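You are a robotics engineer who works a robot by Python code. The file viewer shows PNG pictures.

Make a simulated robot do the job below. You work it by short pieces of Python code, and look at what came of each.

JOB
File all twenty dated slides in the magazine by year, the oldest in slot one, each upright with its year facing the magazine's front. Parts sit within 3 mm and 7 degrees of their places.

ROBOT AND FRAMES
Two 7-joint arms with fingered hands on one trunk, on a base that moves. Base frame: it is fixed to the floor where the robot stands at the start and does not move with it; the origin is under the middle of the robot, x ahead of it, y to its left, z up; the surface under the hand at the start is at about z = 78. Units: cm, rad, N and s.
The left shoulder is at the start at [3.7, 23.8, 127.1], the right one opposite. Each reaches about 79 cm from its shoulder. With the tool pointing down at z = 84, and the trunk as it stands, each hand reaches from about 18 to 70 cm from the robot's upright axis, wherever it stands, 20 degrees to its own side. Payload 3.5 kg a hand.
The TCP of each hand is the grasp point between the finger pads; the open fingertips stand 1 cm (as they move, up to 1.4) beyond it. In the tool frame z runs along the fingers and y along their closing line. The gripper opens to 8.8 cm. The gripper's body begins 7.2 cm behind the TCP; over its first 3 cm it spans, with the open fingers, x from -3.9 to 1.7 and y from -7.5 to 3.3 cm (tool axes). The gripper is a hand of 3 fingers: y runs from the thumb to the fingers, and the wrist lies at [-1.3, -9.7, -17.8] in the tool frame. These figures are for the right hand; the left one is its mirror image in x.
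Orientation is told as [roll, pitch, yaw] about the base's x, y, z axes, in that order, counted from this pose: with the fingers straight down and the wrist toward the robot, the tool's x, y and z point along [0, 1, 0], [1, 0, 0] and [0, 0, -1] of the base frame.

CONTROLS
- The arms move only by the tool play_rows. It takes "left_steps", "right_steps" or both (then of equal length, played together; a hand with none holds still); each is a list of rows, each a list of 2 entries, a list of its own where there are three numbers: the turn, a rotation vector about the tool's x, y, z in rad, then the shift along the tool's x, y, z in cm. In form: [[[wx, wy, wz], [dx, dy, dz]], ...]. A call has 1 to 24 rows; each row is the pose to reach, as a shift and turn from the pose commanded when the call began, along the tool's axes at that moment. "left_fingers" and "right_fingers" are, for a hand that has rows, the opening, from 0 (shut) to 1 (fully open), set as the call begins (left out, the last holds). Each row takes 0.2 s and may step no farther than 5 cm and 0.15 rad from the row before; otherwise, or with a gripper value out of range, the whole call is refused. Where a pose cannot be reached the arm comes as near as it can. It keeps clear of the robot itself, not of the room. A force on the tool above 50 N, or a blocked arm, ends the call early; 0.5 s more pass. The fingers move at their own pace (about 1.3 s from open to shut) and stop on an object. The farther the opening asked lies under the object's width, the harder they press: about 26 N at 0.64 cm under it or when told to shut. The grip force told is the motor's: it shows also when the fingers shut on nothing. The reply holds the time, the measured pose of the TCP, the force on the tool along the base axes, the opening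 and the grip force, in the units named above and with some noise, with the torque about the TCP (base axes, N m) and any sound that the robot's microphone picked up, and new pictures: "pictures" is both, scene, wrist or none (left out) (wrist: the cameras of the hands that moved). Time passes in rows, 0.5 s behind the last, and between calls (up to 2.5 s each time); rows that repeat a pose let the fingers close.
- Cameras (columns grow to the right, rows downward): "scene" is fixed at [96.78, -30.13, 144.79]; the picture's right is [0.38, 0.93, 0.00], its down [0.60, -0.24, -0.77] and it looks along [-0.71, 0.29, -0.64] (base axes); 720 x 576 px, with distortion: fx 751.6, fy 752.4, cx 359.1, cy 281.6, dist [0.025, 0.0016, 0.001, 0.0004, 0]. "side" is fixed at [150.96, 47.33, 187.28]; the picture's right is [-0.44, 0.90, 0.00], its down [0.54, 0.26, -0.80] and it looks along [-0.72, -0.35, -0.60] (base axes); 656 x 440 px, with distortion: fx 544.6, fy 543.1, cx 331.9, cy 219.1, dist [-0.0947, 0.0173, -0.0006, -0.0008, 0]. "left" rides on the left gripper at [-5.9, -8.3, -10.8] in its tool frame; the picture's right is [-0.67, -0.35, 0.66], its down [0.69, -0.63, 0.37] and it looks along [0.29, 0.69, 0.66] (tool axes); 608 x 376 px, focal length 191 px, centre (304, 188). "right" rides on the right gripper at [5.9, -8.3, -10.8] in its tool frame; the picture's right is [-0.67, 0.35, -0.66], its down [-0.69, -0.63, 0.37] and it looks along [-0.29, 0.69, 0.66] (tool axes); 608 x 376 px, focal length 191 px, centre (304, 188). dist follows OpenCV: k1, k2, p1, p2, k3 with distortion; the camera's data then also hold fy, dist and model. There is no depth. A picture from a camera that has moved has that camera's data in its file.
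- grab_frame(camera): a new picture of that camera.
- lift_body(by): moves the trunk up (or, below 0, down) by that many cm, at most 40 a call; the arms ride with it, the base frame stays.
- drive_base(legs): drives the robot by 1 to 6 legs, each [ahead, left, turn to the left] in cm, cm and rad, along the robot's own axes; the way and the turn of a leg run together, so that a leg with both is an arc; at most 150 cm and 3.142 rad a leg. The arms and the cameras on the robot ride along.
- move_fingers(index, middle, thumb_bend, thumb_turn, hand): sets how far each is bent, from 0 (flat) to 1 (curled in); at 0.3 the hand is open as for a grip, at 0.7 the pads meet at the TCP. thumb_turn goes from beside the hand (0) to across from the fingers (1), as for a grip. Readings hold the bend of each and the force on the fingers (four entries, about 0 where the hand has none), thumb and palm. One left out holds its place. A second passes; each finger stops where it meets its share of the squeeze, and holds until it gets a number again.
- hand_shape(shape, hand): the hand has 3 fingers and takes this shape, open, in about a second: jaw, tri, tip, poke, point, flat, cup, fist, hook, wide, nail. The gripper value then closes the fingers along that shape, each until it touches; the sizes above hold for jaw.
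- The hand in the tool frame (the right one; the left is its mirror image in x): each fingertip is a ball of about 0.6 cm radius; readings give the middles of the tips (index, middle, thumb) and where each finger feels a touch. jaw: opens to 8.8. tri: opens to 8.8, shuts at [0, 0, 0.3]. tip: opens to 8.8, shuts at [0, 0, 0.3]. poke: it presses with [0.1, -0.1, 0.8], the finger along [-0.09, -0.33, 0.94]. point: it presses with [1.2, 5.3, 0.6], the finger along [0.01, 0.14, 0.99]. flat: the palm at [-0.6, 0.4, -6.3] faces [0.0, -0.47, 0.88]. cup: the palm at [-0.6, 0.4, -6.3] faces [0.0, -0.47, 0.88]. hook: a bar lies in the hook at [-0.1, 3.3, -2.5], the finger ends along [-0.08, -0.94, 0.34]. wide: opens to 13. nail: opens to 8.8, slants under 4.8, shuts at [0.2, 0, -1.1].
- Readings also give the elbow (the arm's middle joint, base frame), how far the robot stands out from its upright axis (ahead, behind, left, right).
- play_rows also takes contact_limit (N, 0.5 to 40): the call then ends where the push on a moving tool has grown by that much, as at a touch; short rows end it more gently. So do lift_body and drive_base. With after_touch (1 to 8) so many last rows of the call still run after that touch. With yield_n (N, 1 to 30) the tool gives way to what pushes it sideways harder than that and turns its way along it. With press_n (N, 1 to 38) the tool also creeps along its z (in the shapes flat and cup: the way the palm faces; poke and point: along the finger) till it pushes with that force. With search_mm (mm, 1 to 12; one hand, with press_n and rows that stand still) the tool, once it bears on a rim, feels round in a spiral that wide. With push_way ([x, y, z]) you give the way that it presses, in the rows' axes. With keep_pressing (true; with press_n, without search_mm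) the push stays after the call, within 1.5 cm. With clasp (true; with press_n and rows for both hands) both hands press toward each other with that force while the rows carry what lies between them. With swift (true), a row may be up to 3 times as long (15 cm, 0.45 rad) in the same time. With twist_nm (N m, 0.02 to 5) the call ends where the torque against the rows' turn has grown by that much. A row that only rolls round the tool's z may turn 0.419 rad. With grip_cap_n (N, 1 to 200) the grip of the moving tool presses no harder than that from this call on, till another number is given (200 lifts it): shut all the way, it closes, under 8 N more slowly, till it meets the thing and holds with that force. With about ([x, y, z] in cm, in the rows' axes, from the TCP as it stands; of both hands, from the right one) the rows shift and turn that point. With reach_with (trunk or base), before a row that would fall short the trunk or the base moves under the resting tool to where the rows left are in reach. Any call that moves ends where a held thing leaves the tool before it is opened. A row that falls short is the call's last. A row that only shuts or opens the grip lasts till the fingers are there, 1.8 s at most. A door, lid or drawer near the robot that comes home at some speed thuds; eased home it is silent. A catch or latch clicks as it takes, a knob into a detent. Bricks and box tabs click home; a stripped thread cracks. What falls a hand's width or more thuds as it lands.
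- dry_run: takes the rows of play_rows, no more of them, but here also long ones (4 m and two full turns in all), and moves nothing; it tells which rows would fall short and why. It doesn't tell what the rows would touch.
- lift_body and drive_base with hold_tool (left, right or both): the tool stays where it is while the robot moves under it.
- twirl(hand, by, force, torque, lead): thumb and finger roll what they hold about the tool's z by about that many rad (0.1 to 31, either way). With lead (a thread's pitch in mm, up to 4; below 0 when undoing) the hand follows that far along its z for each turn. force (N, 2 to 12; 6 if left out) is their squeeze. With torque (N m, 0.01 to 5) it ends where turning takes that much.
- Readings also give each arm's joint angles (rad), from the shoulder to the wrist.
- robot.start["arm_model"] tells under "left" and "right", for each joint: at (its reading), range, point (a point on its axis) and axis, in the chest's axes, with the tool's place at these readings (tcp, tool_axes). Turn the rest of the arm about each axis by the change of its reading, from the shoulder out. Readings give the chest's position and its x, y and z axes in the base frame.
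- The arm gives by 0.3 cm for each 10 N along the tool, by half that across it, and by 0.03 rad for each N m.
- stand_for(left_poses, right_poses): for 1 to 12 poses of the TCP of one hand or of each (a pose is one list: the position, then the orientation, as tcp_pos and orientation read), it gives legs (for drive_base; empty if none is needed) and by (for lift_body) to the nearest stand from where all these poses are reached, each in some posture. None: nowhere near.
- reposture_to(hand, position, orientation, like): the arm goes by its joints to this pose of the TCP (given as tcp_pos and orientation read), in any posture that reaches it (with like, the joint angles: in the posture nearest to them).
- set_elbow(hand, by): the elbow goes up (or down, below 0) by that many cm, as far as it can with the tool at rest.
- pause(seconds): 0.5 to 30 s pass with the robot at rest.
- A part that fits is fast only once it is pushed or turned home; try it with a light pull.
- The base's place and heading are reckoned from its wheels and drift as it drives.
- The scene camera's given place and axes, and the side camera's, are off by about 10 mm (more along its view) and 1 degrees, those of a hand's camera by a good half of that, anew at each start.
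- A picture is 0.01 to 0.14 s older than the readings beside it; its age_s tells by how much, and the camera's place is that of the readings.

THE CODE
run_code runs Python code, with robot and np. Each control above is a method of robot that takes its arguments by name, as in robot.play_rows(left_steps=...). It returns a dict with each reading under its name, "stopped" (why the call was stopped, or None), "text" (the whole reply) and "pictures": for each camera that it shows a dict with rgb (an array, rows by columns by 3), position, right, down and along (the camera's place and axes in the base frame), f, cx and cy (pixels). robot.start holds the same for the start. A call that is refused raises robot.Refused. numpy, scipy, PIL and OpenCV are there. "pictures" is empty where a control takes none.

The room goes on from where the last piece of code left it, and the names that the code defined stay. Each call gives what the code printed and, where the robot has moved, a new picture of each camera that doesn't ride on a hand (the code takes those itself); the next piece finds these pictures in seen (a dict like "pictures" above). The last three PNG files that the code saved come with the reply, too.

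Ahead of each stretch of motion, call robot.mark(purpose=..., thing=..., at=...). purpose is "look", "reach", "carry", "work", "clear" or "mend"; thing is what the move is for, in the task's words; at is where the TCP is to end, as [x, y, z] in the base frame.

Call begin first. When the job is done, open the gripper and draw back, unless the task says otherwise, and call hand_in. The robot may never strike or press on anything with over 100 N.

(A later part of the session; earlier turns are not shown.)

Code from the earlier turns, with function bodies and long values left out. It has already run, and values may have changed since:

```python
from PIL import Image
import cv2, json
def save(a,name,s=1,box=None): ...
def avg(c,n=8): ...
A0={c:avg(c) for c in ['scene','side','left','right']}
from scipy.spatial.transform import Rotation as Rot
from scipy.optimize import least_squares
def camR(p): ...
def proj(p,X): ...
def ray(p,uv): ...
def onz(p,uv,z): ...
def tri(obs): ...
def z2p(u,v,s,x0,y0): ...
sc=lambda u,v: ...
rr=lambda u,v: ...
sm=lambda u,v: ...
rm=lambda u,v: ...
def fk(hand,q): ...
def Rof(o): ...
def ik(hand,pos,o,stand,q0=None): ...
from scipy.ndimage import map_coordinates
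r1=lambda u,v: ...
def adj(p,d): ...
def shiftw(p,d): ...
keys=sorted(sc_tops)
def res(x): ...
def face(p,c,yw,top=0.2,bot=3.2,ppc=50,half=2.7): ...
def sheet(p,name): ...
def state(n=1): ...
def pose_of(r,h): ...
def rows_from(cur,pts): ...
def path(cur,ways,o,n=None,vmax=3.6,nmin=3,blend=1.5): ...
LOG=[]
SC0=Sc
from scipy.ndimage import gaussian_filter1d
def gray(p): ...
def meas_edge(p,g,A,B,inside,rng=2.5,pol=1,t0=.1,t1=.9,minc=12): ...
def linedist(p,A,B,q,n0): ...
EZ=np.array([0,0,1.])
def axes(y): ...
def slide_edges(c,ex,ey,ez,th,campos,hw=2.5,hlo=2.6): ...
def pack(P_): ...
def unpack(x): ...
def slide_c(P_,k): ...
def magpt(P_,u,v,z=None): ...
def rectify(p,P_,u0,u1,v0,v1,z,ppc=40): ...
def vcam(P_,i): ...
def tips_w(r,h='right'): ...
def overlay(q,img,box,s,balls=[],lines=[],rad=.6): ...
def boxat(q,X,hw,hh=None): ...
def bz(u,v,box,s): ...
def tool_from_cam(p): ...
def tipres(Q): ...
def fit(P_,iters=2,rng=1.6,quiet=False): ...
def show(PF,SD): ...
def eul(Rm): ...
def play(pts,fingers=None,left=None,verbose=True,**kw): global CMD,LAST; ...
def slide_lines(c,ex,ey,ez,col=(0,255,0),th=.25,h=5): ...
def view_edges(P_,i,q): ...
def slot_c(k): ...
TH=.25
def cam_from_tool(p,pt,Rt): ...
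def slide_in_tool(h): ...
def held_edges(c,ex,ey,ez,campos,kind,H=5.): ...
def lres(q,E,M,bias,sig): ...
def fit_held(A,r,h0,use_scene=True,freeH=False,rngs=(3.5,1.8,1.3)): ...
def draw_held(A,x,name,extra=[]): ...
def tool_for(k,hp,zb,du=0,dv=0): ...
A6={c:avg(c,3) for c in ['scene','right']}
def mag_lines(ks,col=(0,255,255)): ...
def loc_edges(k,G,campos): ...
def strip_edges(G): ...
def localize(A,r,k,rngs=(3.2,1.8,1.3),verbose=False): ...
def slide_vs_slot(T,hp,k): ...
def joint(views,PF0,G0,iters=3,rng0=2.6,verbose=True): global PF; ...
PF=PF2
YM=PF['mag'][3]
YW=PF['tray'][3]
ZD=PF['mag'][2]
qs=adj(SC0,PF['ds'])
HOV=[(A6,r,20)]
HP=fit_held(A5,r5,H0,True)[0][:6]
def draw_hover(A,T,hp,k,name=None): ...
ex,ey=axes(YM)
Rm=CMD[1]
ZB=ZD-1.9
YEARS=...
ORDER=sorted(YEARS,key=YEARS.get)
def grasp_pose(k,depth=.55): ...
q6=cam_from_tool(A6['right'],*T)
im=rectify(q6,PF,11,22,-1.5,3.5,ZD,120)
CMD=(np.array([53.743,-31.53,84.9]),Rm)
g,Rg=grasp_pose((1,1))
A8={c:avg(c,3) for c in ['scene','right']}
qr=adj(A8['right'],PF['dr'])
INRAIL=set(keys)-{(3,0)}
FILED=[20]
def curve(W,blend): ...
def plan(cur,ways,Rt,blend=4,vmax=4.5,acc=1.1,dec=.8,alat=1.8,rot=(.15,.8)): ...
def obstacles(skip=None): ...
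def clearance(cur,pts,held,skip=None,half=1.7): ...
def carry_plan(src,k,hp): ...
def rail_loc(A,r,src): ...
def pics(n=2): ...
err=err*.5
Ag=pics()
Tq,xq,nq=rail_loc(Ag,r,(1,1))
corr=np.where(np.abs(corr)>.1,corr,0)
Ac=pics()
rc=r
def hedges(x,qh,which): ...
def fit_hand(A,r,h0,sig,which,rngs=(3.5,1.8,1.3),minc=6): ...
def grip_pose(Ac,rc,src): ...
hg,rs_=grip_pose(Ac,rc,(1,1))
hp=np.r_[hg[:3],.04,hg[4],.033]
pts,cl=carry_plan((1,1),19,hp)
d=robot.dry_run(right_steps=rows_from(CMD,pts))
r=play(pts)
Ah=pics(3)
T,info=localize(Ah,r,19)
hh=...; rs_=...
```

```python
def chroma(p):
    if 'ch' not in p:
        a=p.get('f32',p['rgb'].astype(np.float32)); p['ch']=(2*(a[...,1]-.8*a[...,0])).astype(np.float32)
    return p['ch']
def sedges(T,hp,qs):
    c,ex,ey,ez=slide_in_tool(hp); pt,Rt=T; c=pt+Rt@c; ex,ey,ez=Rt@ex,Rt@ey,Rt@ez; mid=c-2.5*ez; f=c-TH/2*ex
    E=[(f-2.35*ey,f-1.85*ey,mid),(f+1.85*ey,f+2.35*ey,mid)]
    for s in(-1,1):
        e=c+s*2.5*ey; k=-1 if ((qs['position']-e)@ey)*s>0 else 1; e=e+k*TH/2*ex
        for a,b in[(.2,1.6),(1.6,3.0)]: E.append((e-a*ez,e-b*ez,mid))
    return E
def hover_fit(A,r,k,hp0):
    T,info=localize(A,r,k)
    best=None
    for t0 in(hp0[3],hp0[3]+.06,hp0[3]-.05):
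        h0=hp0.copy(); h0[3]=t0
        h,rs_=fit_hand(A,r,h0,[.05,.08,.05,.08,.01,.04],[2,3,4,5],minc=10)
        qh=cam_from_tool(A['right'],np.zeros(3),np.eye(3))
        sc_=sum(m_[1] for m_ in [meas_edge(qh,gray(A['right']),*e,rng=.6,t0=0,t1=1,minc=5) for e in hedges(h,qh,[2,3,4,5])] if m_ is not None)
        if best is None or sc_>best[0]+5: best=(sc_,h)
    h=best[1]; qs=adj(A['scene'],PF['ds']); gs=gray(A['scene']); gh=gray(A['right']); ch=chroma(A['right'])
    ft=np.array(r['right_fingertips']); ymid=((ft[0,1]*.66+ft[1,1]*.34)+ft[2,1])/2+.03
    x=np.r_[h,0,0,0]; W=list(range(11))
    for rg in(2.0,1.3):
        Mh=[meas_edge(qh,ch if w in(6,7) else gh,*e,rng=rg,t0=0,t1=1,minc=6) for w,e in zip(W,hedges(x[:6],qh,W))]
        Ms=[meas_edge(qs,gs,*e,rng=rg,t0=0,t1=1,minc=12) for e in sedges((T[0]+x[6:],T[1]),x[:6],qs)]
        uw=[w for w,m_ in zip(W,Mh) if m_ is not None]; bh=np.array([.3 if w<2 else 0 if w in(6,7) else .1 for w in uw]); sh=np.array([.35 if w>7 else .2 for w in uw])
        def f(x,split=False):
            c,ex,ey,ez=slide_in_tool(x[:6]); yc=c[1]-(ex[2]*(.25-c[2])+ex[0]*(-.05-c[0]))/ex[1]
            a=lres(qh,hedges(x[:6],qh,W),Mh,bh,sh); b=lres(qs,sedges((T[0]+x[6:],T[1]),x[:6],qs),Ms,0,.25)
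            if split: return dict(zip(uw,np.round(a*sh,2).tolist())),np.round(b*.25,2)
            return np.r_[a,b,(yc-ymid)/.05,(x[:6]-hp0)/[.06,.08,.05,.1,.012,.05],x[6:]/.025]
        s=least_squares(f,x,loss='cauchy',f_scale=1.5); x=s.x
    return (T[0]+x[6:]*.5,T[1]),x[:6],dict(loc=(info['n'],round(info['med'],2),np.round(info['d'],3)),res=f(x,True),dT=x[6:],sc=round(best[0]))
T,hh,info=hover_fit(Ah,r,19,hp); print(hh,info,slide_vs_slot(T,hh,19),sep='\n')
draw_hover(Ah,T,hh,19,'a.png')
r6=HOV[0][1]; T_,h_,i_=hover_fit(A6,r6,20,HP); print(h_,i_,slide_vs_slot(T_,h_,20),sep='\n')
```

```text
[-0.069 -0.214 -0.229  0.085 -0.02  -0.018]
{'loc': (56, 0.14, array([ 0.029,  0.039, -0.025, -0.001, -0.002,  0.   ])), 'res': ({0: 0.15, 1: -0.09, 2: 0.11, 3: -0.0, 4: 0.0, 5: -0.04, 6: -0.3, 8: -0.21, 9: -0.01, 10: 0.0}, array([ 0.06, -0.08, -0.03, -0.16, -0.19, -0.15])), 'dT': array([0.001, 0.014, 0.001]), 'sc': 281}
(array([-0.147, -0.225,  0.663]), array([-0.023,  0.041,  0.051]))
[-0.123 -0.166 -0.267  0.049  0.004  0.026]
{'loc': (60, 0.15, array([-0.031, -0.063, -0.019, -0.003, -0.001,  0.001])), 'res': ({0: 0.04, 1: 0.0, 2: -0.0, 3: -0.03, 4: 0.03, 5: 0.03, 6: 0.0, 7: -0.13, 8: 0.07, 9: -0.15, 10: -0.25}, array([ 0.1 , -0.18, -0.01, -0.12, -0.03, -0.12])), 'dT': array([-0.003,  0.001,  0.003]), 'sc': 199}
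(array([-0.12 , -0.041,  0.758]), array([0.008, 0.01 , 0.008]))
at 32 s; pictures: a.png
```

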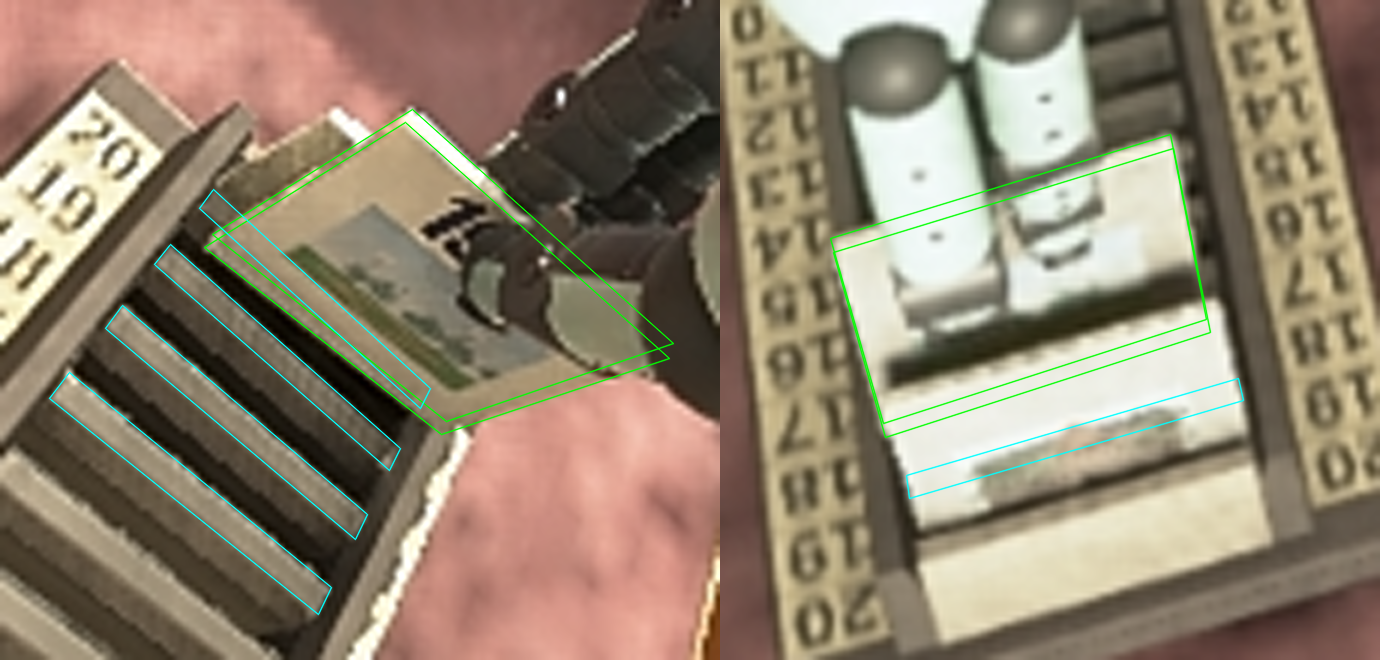

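```python
def insert_plan(T,hh,k,zrel=None):
    d,da=slide_vs_slot(T,hh,k); z0=ZD+d[2]
    if zrel is None: zrel=ZB+(-hh[2]+.87)+.05
    big=np.linalg.norm(d[:2])>.2 or np.abs(da).max()>.03
    zs=([max(z0-.1,ZD+.45),ZD+.3] if big else [max(z0-.2,ZD+.35)])+[ZD+.0,(ZD+zrel)/2-.05,zrel]
    offp=CMD[0]-T[0]; offR=CMD[1]@T[1].T; pts=[]
    for z in zs:
        p_,R_=tool_for(k,hh,z); pts.append((p_+offp,offR@R_))
    return pts,zrel
pts,zrel=insert_plan(T,hh,19); print(zrel,np.array([p for p,_ in pts]),eul(pts[-1][1]))
r=play(pts,contact_limit=2.5); Ai=pics(); Ti,info=localize(Ai,r,19); print(info,slide_vs_slot(Ti,hh,19),r['right_fingertips'])
draw_hover(Ai,Ti,hh,19,'a.png');
```

```text
81.52160005274868 [[ 52.606 -31.476  87.574]
 [ 52.606 -31.476  87.311]
 [ 52.606 -31.476  87.011]
 [ 52.606 -31.476  86.586]
 [ 52.606 -31.476  86.26 ]] [ 0.023 -0.081 -0.057]
t 33.2 stop stopped in row 5 (right hand): the force on the tool changed by as much as was asked; the commanded pose now lies on the row's line, as far along as the tool got tcp [52.69, -31.47, 87.16] err [0.084 0.006 0.9  ] ori [0.024, -0.086, -0.059] F [-0.4, -0.8, 1.6] w 0.02 gf 10.0
    right_touch: [[0.59, -0.04, 0.34], [-0.9, 0.01, 0.33], [0.1, -0.44, 0.28]]
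{'d': array([-0.012, -0.061,  0.011, -0.001, -0.001,  0.001]), 'n': 58, 'N': 61, 'med': 0.17807283364736667, 'sd': array([0.014, 0.017, 0.02 ])} (array([0.051, 0.047, 0.14 ]), array([ 0.001, -0.001, -0.002])) [[0.69, 0.23, 0.39], [-0.9, 0.42, 0.3], [0.09, -0.7, 0.16]]
at 33 s; pictures: scene, side, a.png
```

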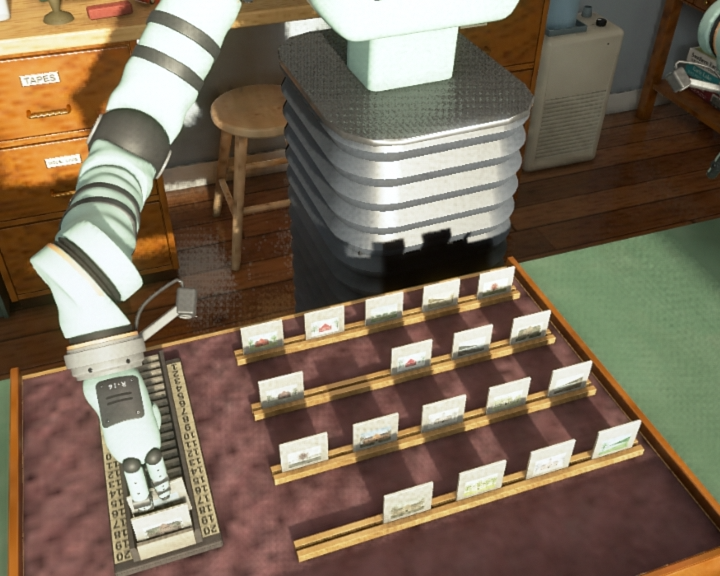

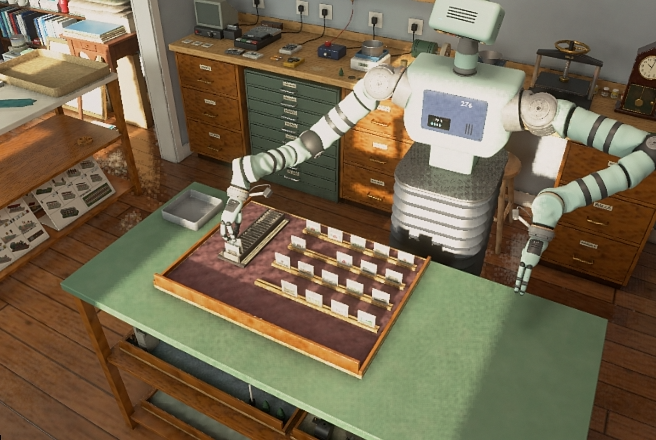

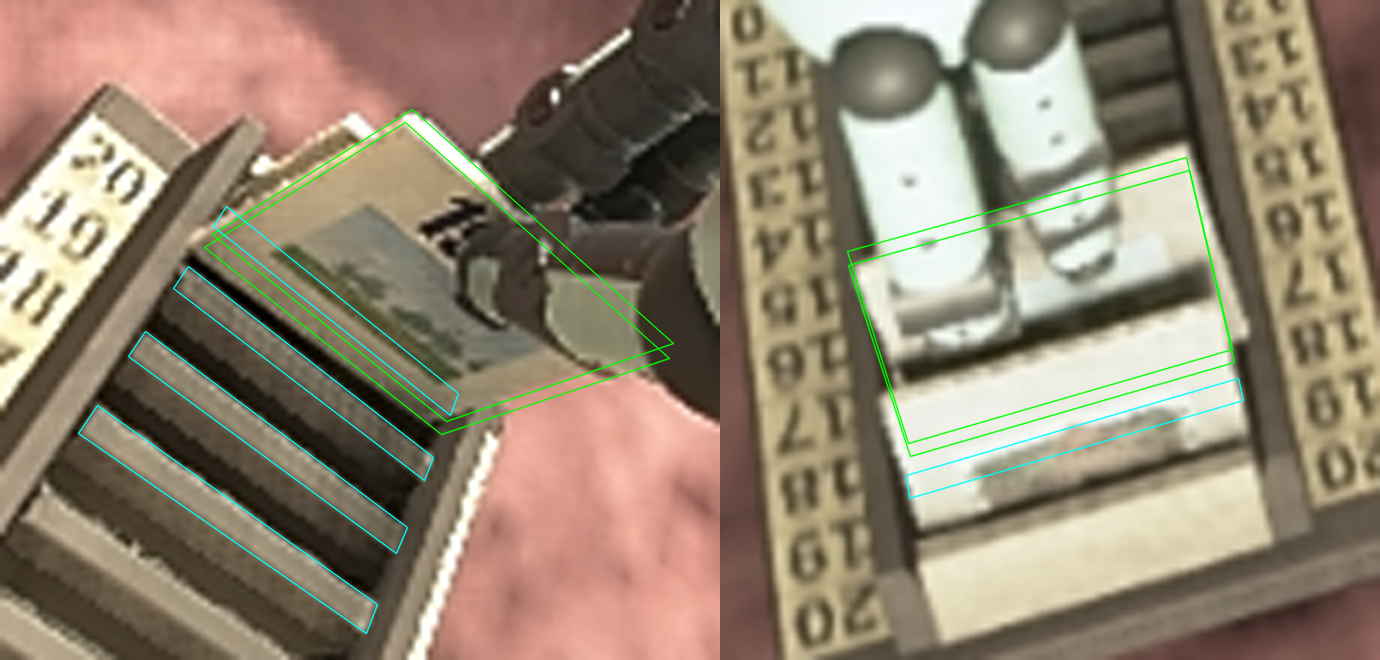

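```python
h0=hh.copy(); h0[4]=.06; 
for t in(.06,.09):
    h0[4]=t; h2,rs_=fit_hand(Ai,r,h0,[.1,.1,.1,.05,.08,.04],[0,1,2,3,4,5,8,9,10],rngs=(3,1.8,1.3)); print(h2,rs_)
T2_,h3,i3=hover_fit(Ai,r,19,h2); print(h3,i3)
def corners(T,hp,k):
    c,ex_,ey_,ez_=slide_in_tool(hp); ex,ey=axes(YM); o=[]
    for s in(1,-1):
        d=T[0]+T[1]@(c-5*ez_+s*2.5*ey_)-slot_c(k); o.append([d@ex,d@ey,d[2]])
    return np.array(o)
print(corners(T2_,h3,19))
draw_hover(Ai,T2_,h3,19,'a.png')
save(Ai['right']['rgb'],'b.png',11,(215,185,315,275))
# wall profile: brightness across v, rectified at ZD, in several views
import matplotlib; matplotlib.use('Agg'); import matplotlib.pyplot as plt
fig,ax=plt.subplots(3,1,figsize=(14,10)); vs=np.arange(-5.2,5.2,.02); ex,ey=axes(YM)
T6,_=localize(A6,r6,20)
for a_,(q,p,js) in zip(ax,[(adj(SC0,PF['ds']),SC0,range(8,18)),(cam_from_tool(A6['right'],*T6),A6['right'],range(14,18)),(vcam(PF,1),A0['right'],range(0,8))]):
    for off,lab in((-.5,'divider'),(0.0,'slot')):
        pr=[]
        for j in js:
            uv=proj(q,magpt(PF,(j+off)*1.2,0)+vs[:,None]*ey); pr.append(map_coordinates(gray(p),[uv[:,1],uv[:,0]],order=1))
        a_.plot(vs,np.mean(pr,0),label=lab)
    d=q['position']-magpt(PF,0,0); a_.set_title('cam u,v,h %.1f %.1f %.1f'%(d@ex,d@ey,d[2])); a_.set_xticks(np.arange(-5,5.1,.25)); a_.grid(); a_.tick_params(labelsize=7)
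fig.tight_layout(); fig.savefig('c.png',dpi=100)
```

```text
[-0.059 -0.148 -0.194  0.12   0.042 -0.083] {0: 0.05, 1: -0.05, 2: 0.06, 3: -0.01, 4: -0.05, 5: -0.01, 8: 0.02, 9: -0.02, 10: -0.0}
[-0.059 -0.148 -0.193  0.12   0.042 -0.083] {0: 0.05, 1: -0.05, 2: 0.06, 3: -0.01, 4: -0.05, 5: -0.01, 8: 0.01, 9: -0.02, 10: 0.0}
[-0.044 -0.191 -0.225  0.114  0.038 -0.081] {'loc': (58, 0.18, array([-0.012, -0.061,  0.011, -0.001, -0.001,  0.001])), 'res': ({0: 0.05, 1: -0.05, 2: 0.07, 3: -0.01, 4: -0.05, 5: -0.01, 6: -0.35, 7: 0.09, 8: 0.01, 9: -0.05, 10: -0.04}, array([-0.04, -0.05, -0.02, -0.53, -0.3 , -0.09])), 'dT': array([-0.007,  0.007,  0.007]), 'sc': 235}
[[-0.234  2.838  0.293]
 [ 0.082 -2.144  0.01 ]]
Traceback (most recent call last):
  File "code31", line 15, in <module>
    import matplotlib; matplotlib.use('Agg'); import matplotlib.pyplot as plt
    ^^^^^^^^^^^^^^^^^
ModuleNotFoundError: No module named 'matplotlib'
at 33 s; pictures: a.png, b.png
```

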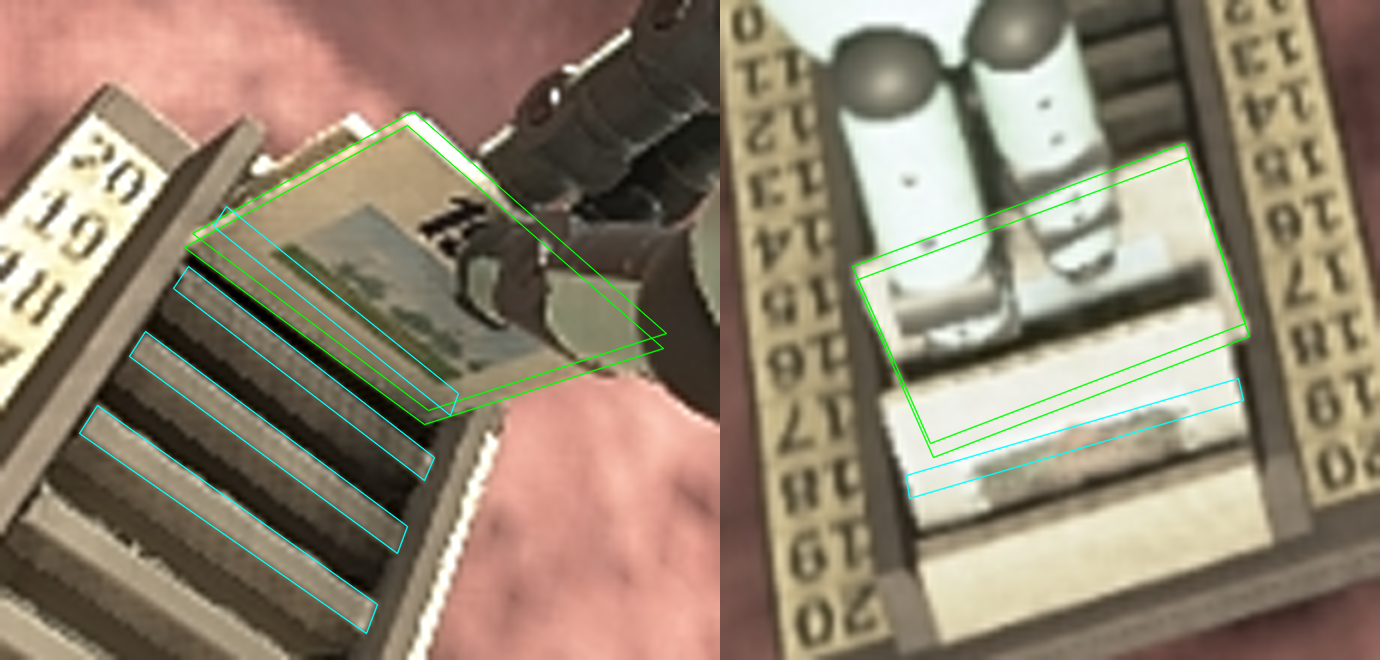

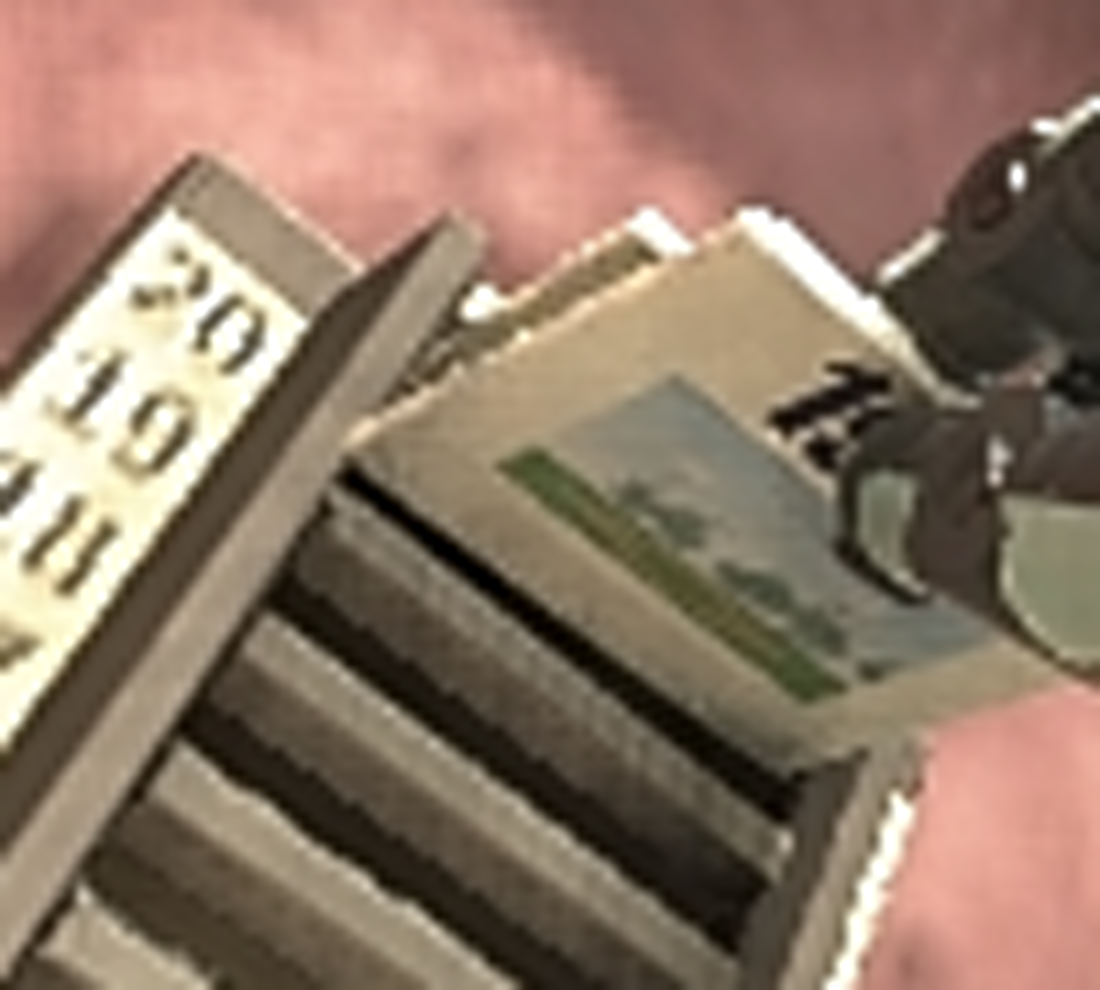

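```python
robot.mark(purpose='mend',thing='slide 1995, corner on the side wall',at=tool_for(19,h3,ZD+.9)[0].tolist())
p_,R_=tool_for(19,h3,ZD+.9); print(p_,eul(R_))
mid=(CMD[0]+[0,0,.7],CMD[1]); Rh=CMD[1]@Rot.from_rotvec(Rot.from_matrix(CMD[1].T@R_).as_rotvec()*.55).as_matrix()
r=play([mid,((mid[0]+p_)/2+[0,0,.15],Rh),(p_,R_)]); Ah=pics(3)
T,hh,info=hover_fit(Ah,r,19,h3); print(hh,info,slide_vs_slot(T,hh,19),corners(T,hh,19),r['right_fingertips'],sep='\n')
draw_hover(Ah,T,hh,19,'a.png')
vs=np.arange(-5.2,5.2,.02); ex,ey=axes(YM); T6,_=localize(A6,r6,20); im=np.full((900,1352,3),255,np.uint8)
for i,(q,p,js) in enumerate([(adj(SC0,PF['ds']),SC0,range(8,18)),(cam_from_tool(A6['right'],*T6),A6['right'],range(14,18)),(vcam(PF,1),A0['right'],range(0,8))]):
    for v in np.arange(-5,5.1,.25):
        X=int((v+5.2)*130); cv2.line(im,(X,i*300),(X,i*300+299),(200,200,200) if v%1 else (120,120,120),1)
        if v%1==0: cv2.putText(im,str(int(v)),(X+2,i*300+15),0,.5,(0,0,0))
    for off,col in((-.5,(255,0,0)),(0.0,(0,0,255))):
        pr=np.mean([map_coordinates(gray(p),proj(q,magpt(PF,(j+off)*1.2,0)+vs[:,None]*ey).T[::-1],order=3) for j in js],0)
        cv2.polylines(im,[np.c_[(vs+5.2)*130,i*300+295-pr*1.1].astype(np.int32)],False,col,1,cv2.LINE_AA)
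    d=q['position']-magpt(PF,0,0); print('cam u,v,h',d@ex,d@ey,d[2])
Image.fromarray(im).save('c.png')
```

```text
[ 52.645 -31.658  87.97 ] [-0.034 -0.115 -0.116]
t 34.2 stop None tcp [52.67, -31.83, 88.2] err [ 0.025 -0.172  0.23 ] ori [-0.039, -0.111, -0.109] F [0.0, -0.1, -0.1] w 0.02 gf 10.2
    right_touch: [[0.58, -0.1, 0.27], [-0.89, -0.07, 0.28], [0.09, -0.42, 0.34]]
[ 0.038 -0.17  -0.215  0.132  0.003 -0.078]
{'loc': (58, 0.17, array([-0.021, -0.028, -0.003, -0.002, -0.002,  0.001])), 'res': ({0: 0.03, 1: -0.01, 2: 0.1, 3: 0.54, 4: -0.33, 5: -0.08, 6: 0.04, 7: -0.04, 8: 0.11, 9: -0.8}, array([-0.36,  0.23, -0.24,  0.09,  0.09, -0.33])), 'dT': array([-0.001,  0.001,  0.002]), 'sc': 175}
(array([-0.085, -0.274,  1.092]), array([-0.042,  0.021,  0.001]))
[[-0.089  2.224  0.988]
 [-0.082 -2.771  1.195]]
[[0.69, 0.23, 0.39], [-0.89, 0.43, 0.34], [0.17, -0.76, 0.28]]
cam u,v,h 65.91259370459285 3.7930102011291673 62.708151384059974
cam u,v,h 13.485335448638809 6.0095641328825105 16.192666132149398
cam u,v,h -5.729543996348595 9.525523378843994 30.815000311240283
at 34 s; pictures: scene, side, a.png, c.png
```

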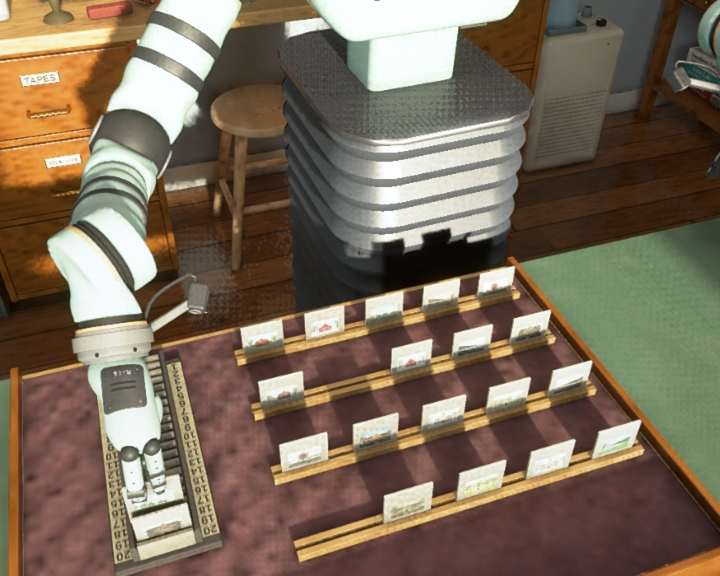

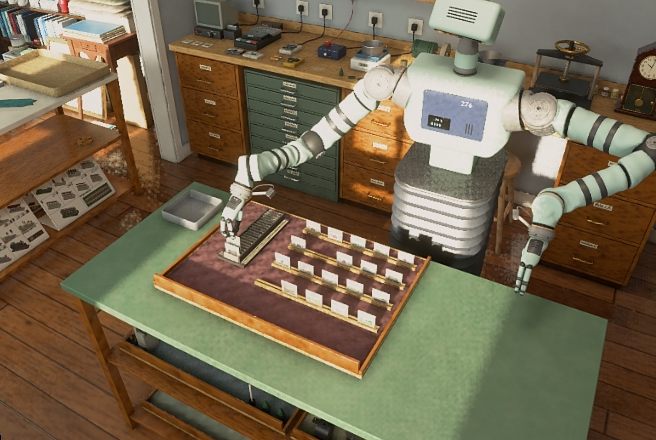

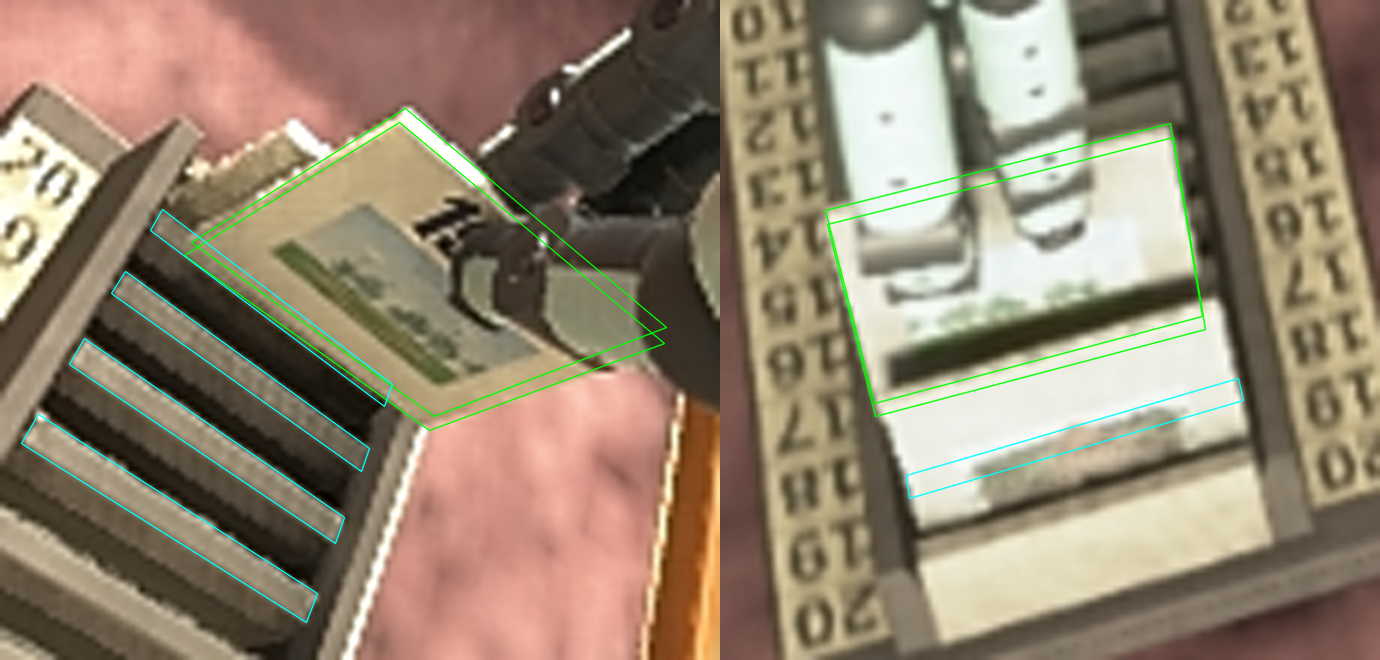

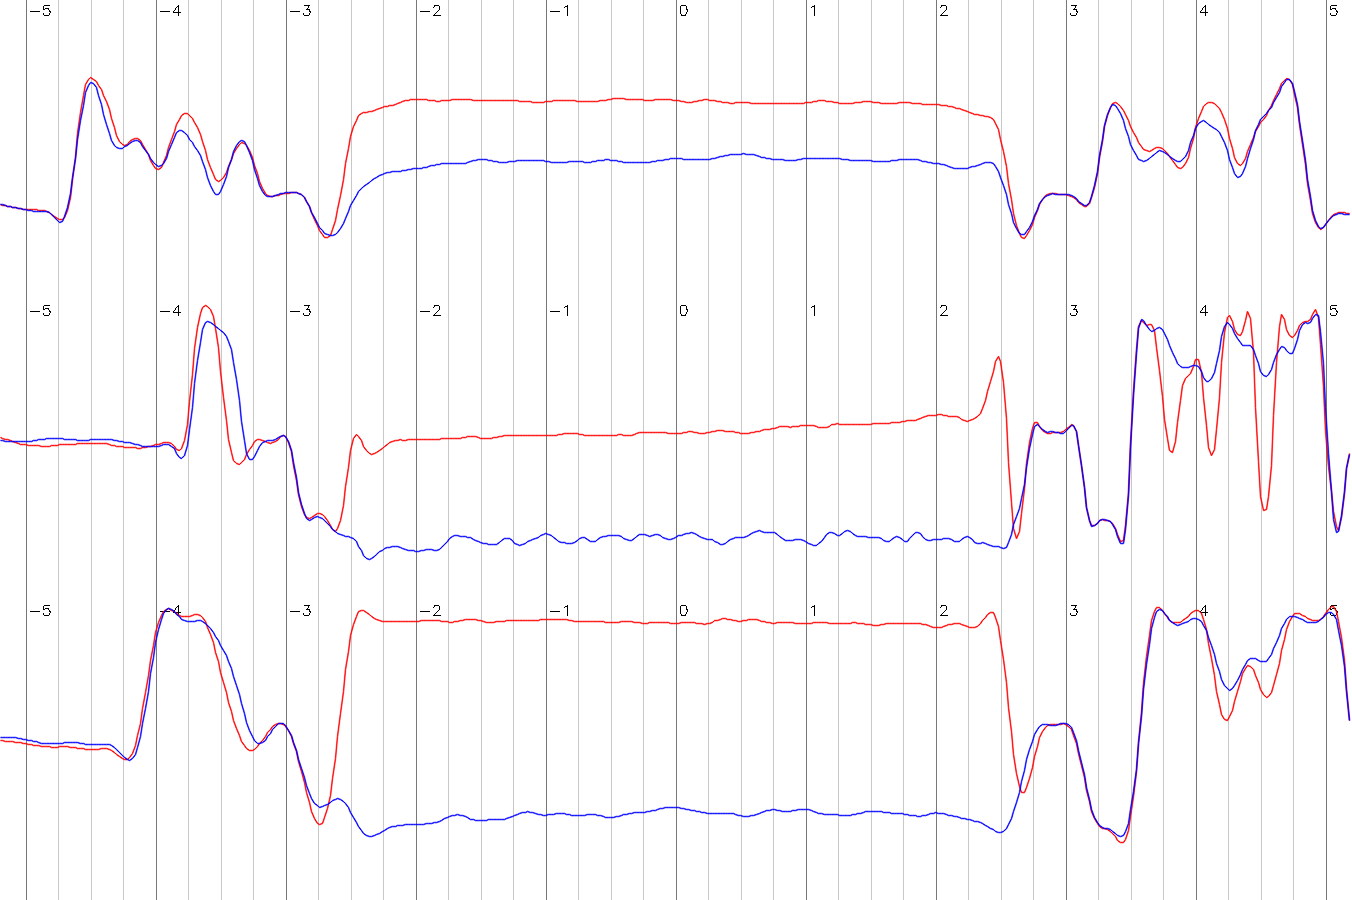

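```python
qh=cam_from_tool(Ah['right'],np.zeros(3),np.eye(3))
def zoomfit(A,hs,name,box=(238,195,330,268),s=14):
    L=[]
    for h,col in hs: 
        c,ex_,ey_,ez_=slide_in_tool(h); L+=slide_lines(c,ex_,ey_,ez_,col)[:1]
    Image.fromarray(overlay(cam_from_tool(A['right'],np.zeros(3),np.eye(3)),A['right']['rgb'],box,s,[],L)).save(name)
save(Ah['right']['rgb'],'a.png',14,(238,195,330,268))
# picture-based: align the face texture of this view with the previous view (same slide) to get the change in pose
def face_pts(h,U,V):
    c,ex_,ey_,ez_=slide_in_tool(h); return c-TH/2*ex_+U[:,None]*ey_-V[:,None]*ez_
def track(Aref,href,A,h0):
    U,V=np.meshgrid(np.arange(-2.3,2.35,.06),np.arange(.15,4.75,.08)); U,V=U.ravel(),V.ravel()
    uv=proj(qh,face_pts(href,U,V)); m=(np.hypot(uv[:,0]-303,uv[:,1]-228)>17)&(uv[:,0]<298)|((uv[:,1]>246)&(uv[:,0]<308)); U,V,uv=U[m],V[m],uv[m]
    bl=lambda p:cv2.GaussianBlur(gray(p),(0,0),.7); g0,g1=bl(Aref['right']),bl(A['right'])
    ref=map_coordinates(g0,uv.T[::-1],order=1)
    def f(x):
        v=map_coordinates(g1,proj(qh,face_pts(x[:6],U,V)).T[::-1],order=3,prefilter=False)
        return np.r_[(v*(x[6]+x[8]*V+x[9]*U)+x[7]-ref)/25,(x[:6]-h0)/[.1,.04,.05,.1,.05,.05]]
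    s=least_squares(f,np.r_[h0,1,0,0,0],loss='soft_l1'); return s.x[:6],np.sqrt(np.mean(s.fun**2))*25
h4,e=track(Ai,h3,Ah,h3); print(h4,e,slide_vs_slot(T,h4,19),corners(T,h4,19),sep='\n')
zoomfit(Ah,[(hh,(0,255,0)),(h4,(255,0,255))],'b.png')
```

```text
[-0.016 -0.242 -0.207  0.103  0.035 -0.053]
5.323298279187005
(array([-0.006, -0.161,  1.073]), array([-0.009, -0.01 , -0.022]))
[[ 0.049  2.338  1.051]
 [-0.06  -2.66   1.095]]
at 34 s; pictures: a.png, b.png
```

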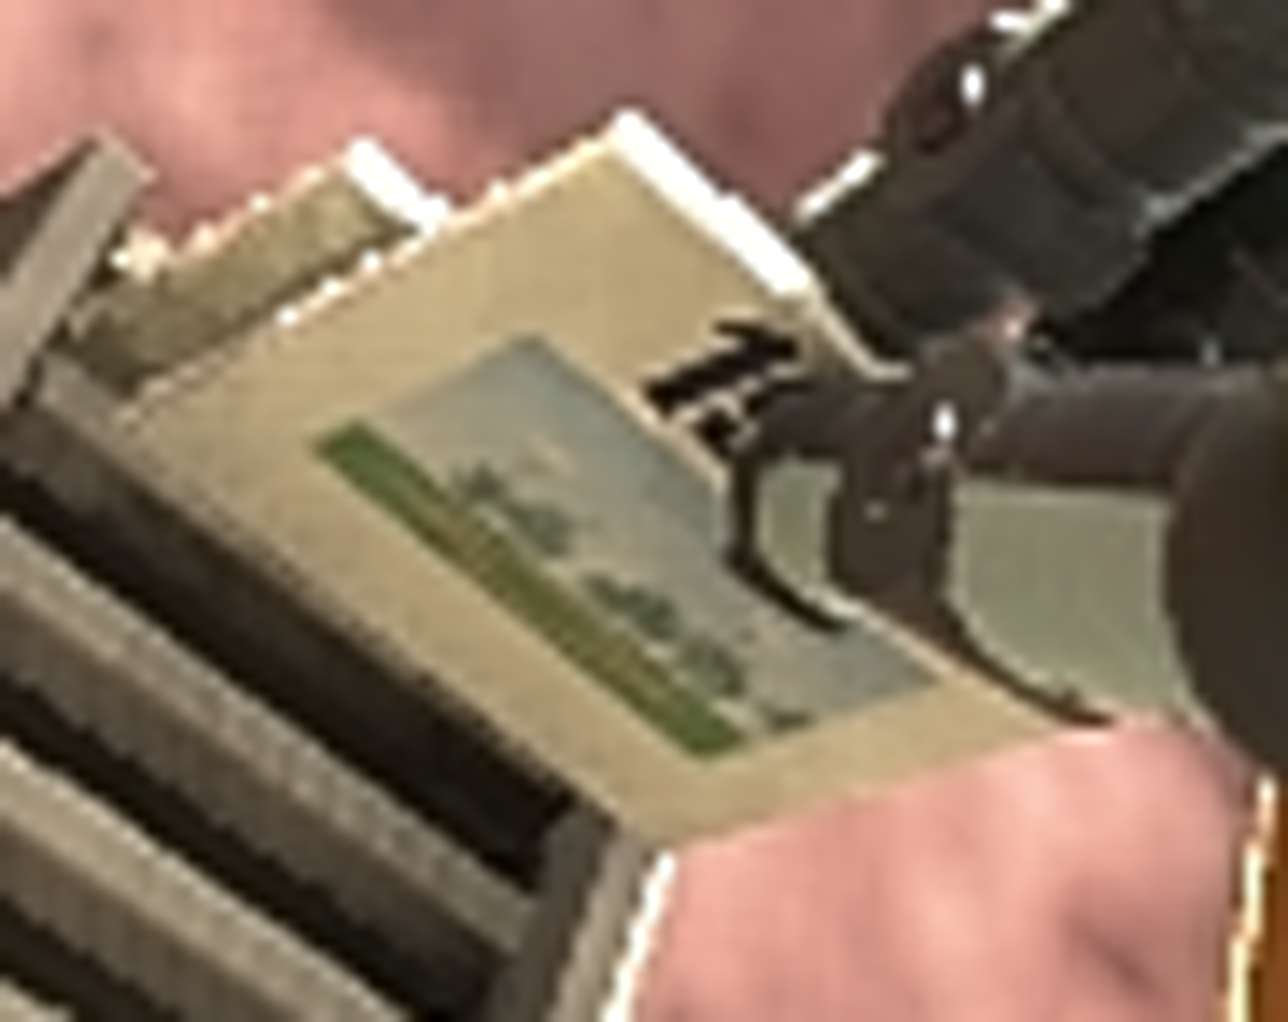

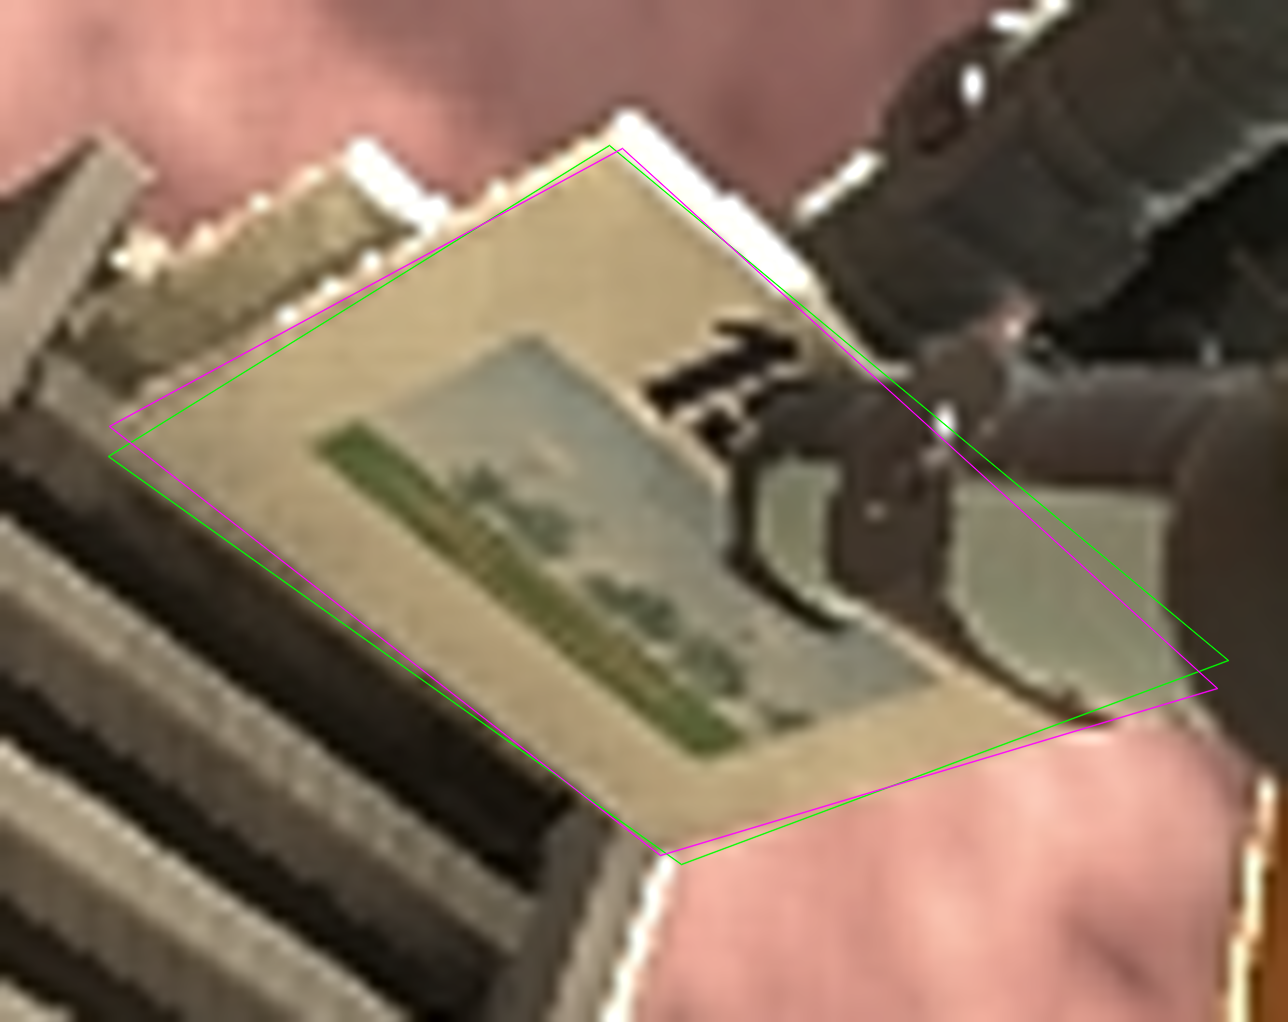

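```python
Aref,href=Ah,h4
robot.mark(purpose='carry',thing='slide 1995 to slot 19',at=tool_for(19,h4,81.5)[0].tolist())
ex,ey=axes(YM); Rn=Rot.from_rotvec([0,0,.015]).as_matrix()@CMD[1]
p1=CMD[0]+.10*ey+[0,0,-.42]
r=play([((CMD[0]+p1)/2,Rn),(p1,Rn)]); Ah=pics(2)
T,info=localize(Ah,r,19); hh,e=track(Aref,href,Ah,href); d,da=slide_vs_slot(T,hh,19); print(info,hh,e,d,da,corners(T,hh,19),sep='\n')
def insert(T,hh,k,gain=1.):
    d,da=slide_vs_slot(T,hh,k); z0=ZD+d[2]; zrel=ZB+(-hh[2]+.87)+.05; ex,ey=axes(YM)
    p1=CMD[0]-gain*(d[0]*ex+d[1]*ey); zs=np.r_[z0-.1,np.linspace(z0-.1,zrel,5)[1:]]
    return play([(p1+[0,0,z-z0],CMD[1]) for z in zs],contact_limit=2.),zrel
if np.abs(d[:2]).max()<.15 and d[2]>.4:
    r,zrel=insert(T,hh,19); Ai=pics(); Ti,info=localize(Ai,r,19); hi,e=track(Ah,hh,Ai,hh); print(hi,slide_vs_slot(Ti,hi,19),zrel-ZD)
    draw_hover(Ai,Ti,hi,19,'a.png')
```

```text
t 34.9 stop None tcp [52.66, -31.61, 87.6] err [ 0.011 -0.051  0.05 ] ori [-0.035, -0.11, -0.1] F [-1.8, -0.4, -1.0] w 0.02 gf 9.8
    right_touch: [[0.62, -0.12, 0.26], [-0.93, 0.01, 0.34], [0.14, -0.44, 0.25]]
{'d': array([-0.07 , -0.065,  0.025, -0.003, -0.002,  0.   ]), 'n': 58, 'N': 61, 'med': 0.16015875951920527, 'sd': array([0.016, 0.021, 0.021])}
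[-0.014 -0.242 -0.206  0.099  0.035 -0.058]
4.531151275527292
[-0.06  -0.039  0.503]
[-0.009 -0.011 -0.007]
[[-0.042  2.461  0.481]
 [-0.078 -2.539  0.525]]
t 36.3 stop None tcp [52.64, -31.59, 86.38] err [-0.07  -0.068  0.107] ori [-0.037, -0.109, -0.1] F [0.5, 0.5, 0.2] w 0.02 gf 10.3
    right_touch: [[0.58, -0.12, 0.37], [-0.87, 0.0, 0.35], [0.15, -0.43, 0.33]]
[-0.013 -0.26  -0.19   0.083  0.007 -0.066] (array([ 0.072, -0.127, -0.754]), array([-0.037, -0.025,  0.001])) -0.7741311901525023
at 36 s; pictures: scene, side, a.png
```

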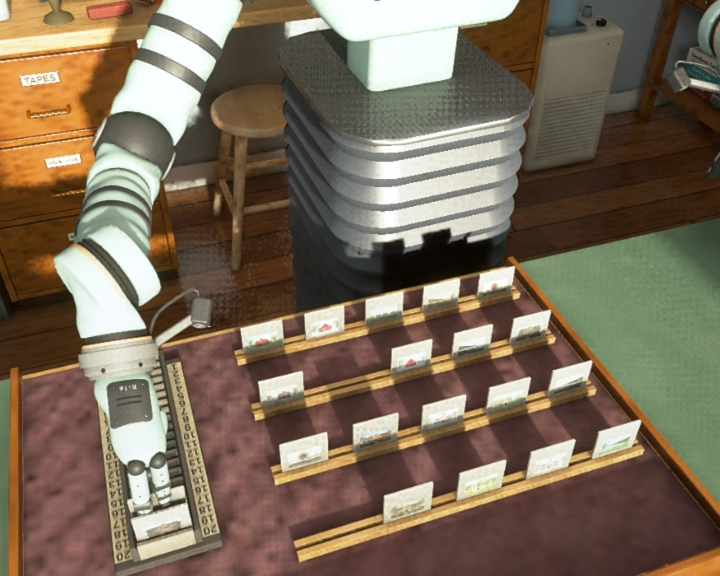

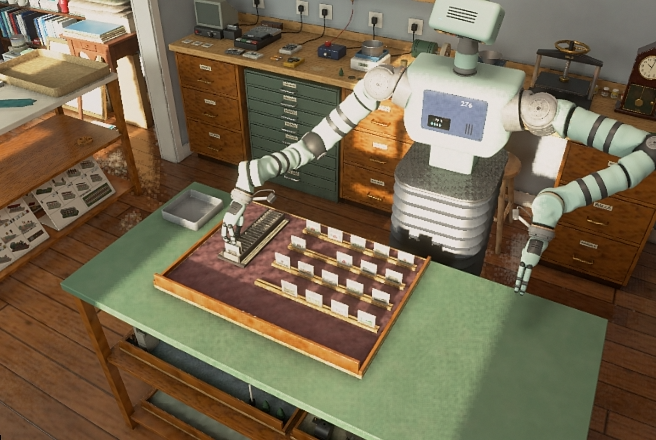

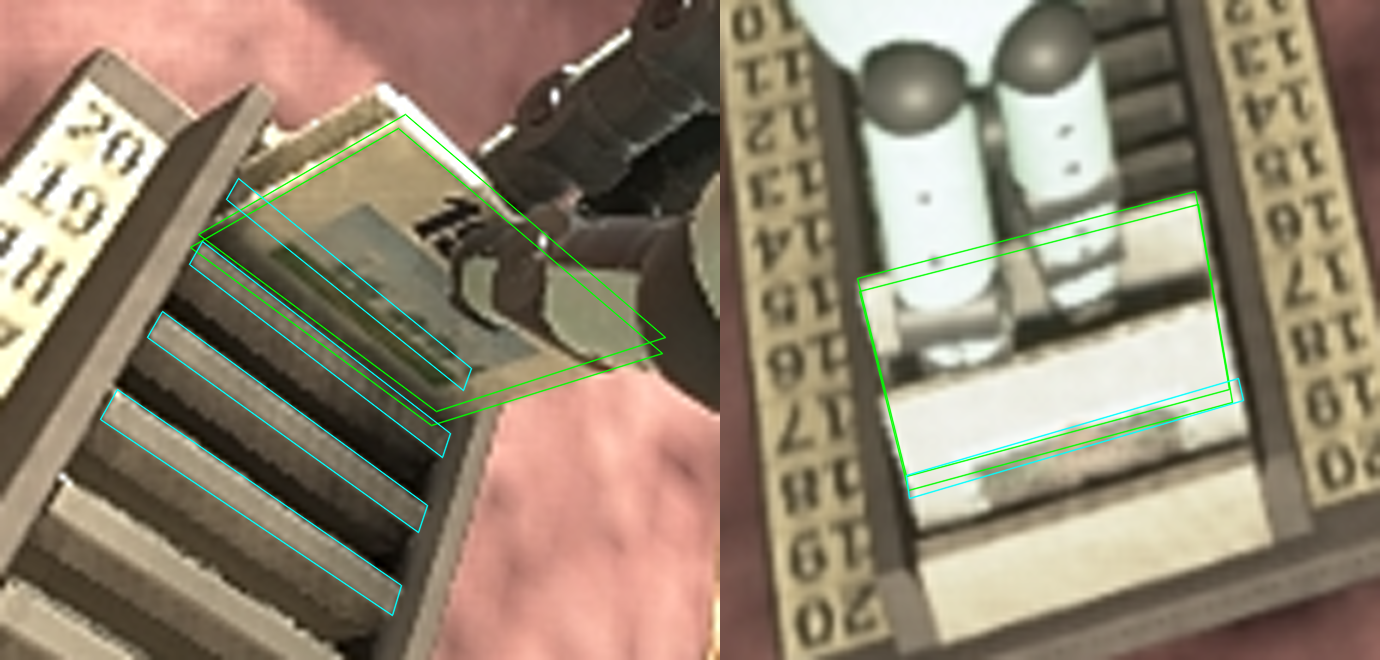

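```python
def release(name,k):
    p,Rm=CMD; robot.mark(purpose='clear',thing=name,at=(p+[0,0,1.8]).tolist())
    return play([(p,Rm),(p+[0,0,.4],Rm),(p+[-.1,.1,1.3],Rm),(p+[-.15,.2,1.8],Rm)],fingers=.25)
def check_seated(A,r,k):
    "top edge and left edge of the slide in slot k, seen from the hand: returns lean shift du (if seated), dv, and dz (if upright)"
    T,info=localize(A,r,k); q=cam_from_tool(A['right'],*T); g=gray(A['right']); ex,ey=axes(YM); c=slot_c(k); c[2]=ZB+5; mid=c-2*EZ
    # white top face: near edge (towards the tan face), bright side is away from the camera
    f_=c-TH/2*ex; E=[(f_+a*ey,f_+(a+.7)*ey,c+ex+a*ey) for a in(.9,1.6)]
    M=[meas_edge(q,g,*e,rng=3.5,t0=0,t1=1,minc=8) for e in E]; rs=lres(q,E,M,0,1)
    # front of the slide as seen from the scene camera (its silhouette against the dividers)
    qs=adj(A['scene'],PF['ds']); E2=[(f_+a*ey,f_+(a+.5)*ey,mid) for a in(-2.35,1.85)]
    M2=[meas_edge(qs,gray(A['scene']),*e,rng=4.5,t0=0,t1=1,minc=8) for e in E2]; rs2=lres(qs,E2,M2,0,1)
    L=slide_lines(c,ex,ey,EZ,h=3)
    im=np.hstack([overlay(q,A['right']['rgb'],(205,175,325,285),5,[],L),overlay(qs,A['scene']['rgb'],boxat(qs,c-[0,0,1],55),5,[],L)])
    return rs,rs2,im
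r=release('slide 1995',19); FILED.append(19); Ar=pics(); a,b,im=check_seated(Ar,r,19); print(a,b); Image.fromarray(im).save('a.png')
```

```text
t 38.5 stop None tcp [52.51, -31.31, 88.2] err [-0.05   0.012  0.127] ori [-0.037, -0.109, -0.1] F [-1.0, 0.1, 0.7] w 2.23 gf 0.0
[-0.677 -0.527] [-0.122 -0.041]
at 39 s; pictures: scene, side, a.png
```

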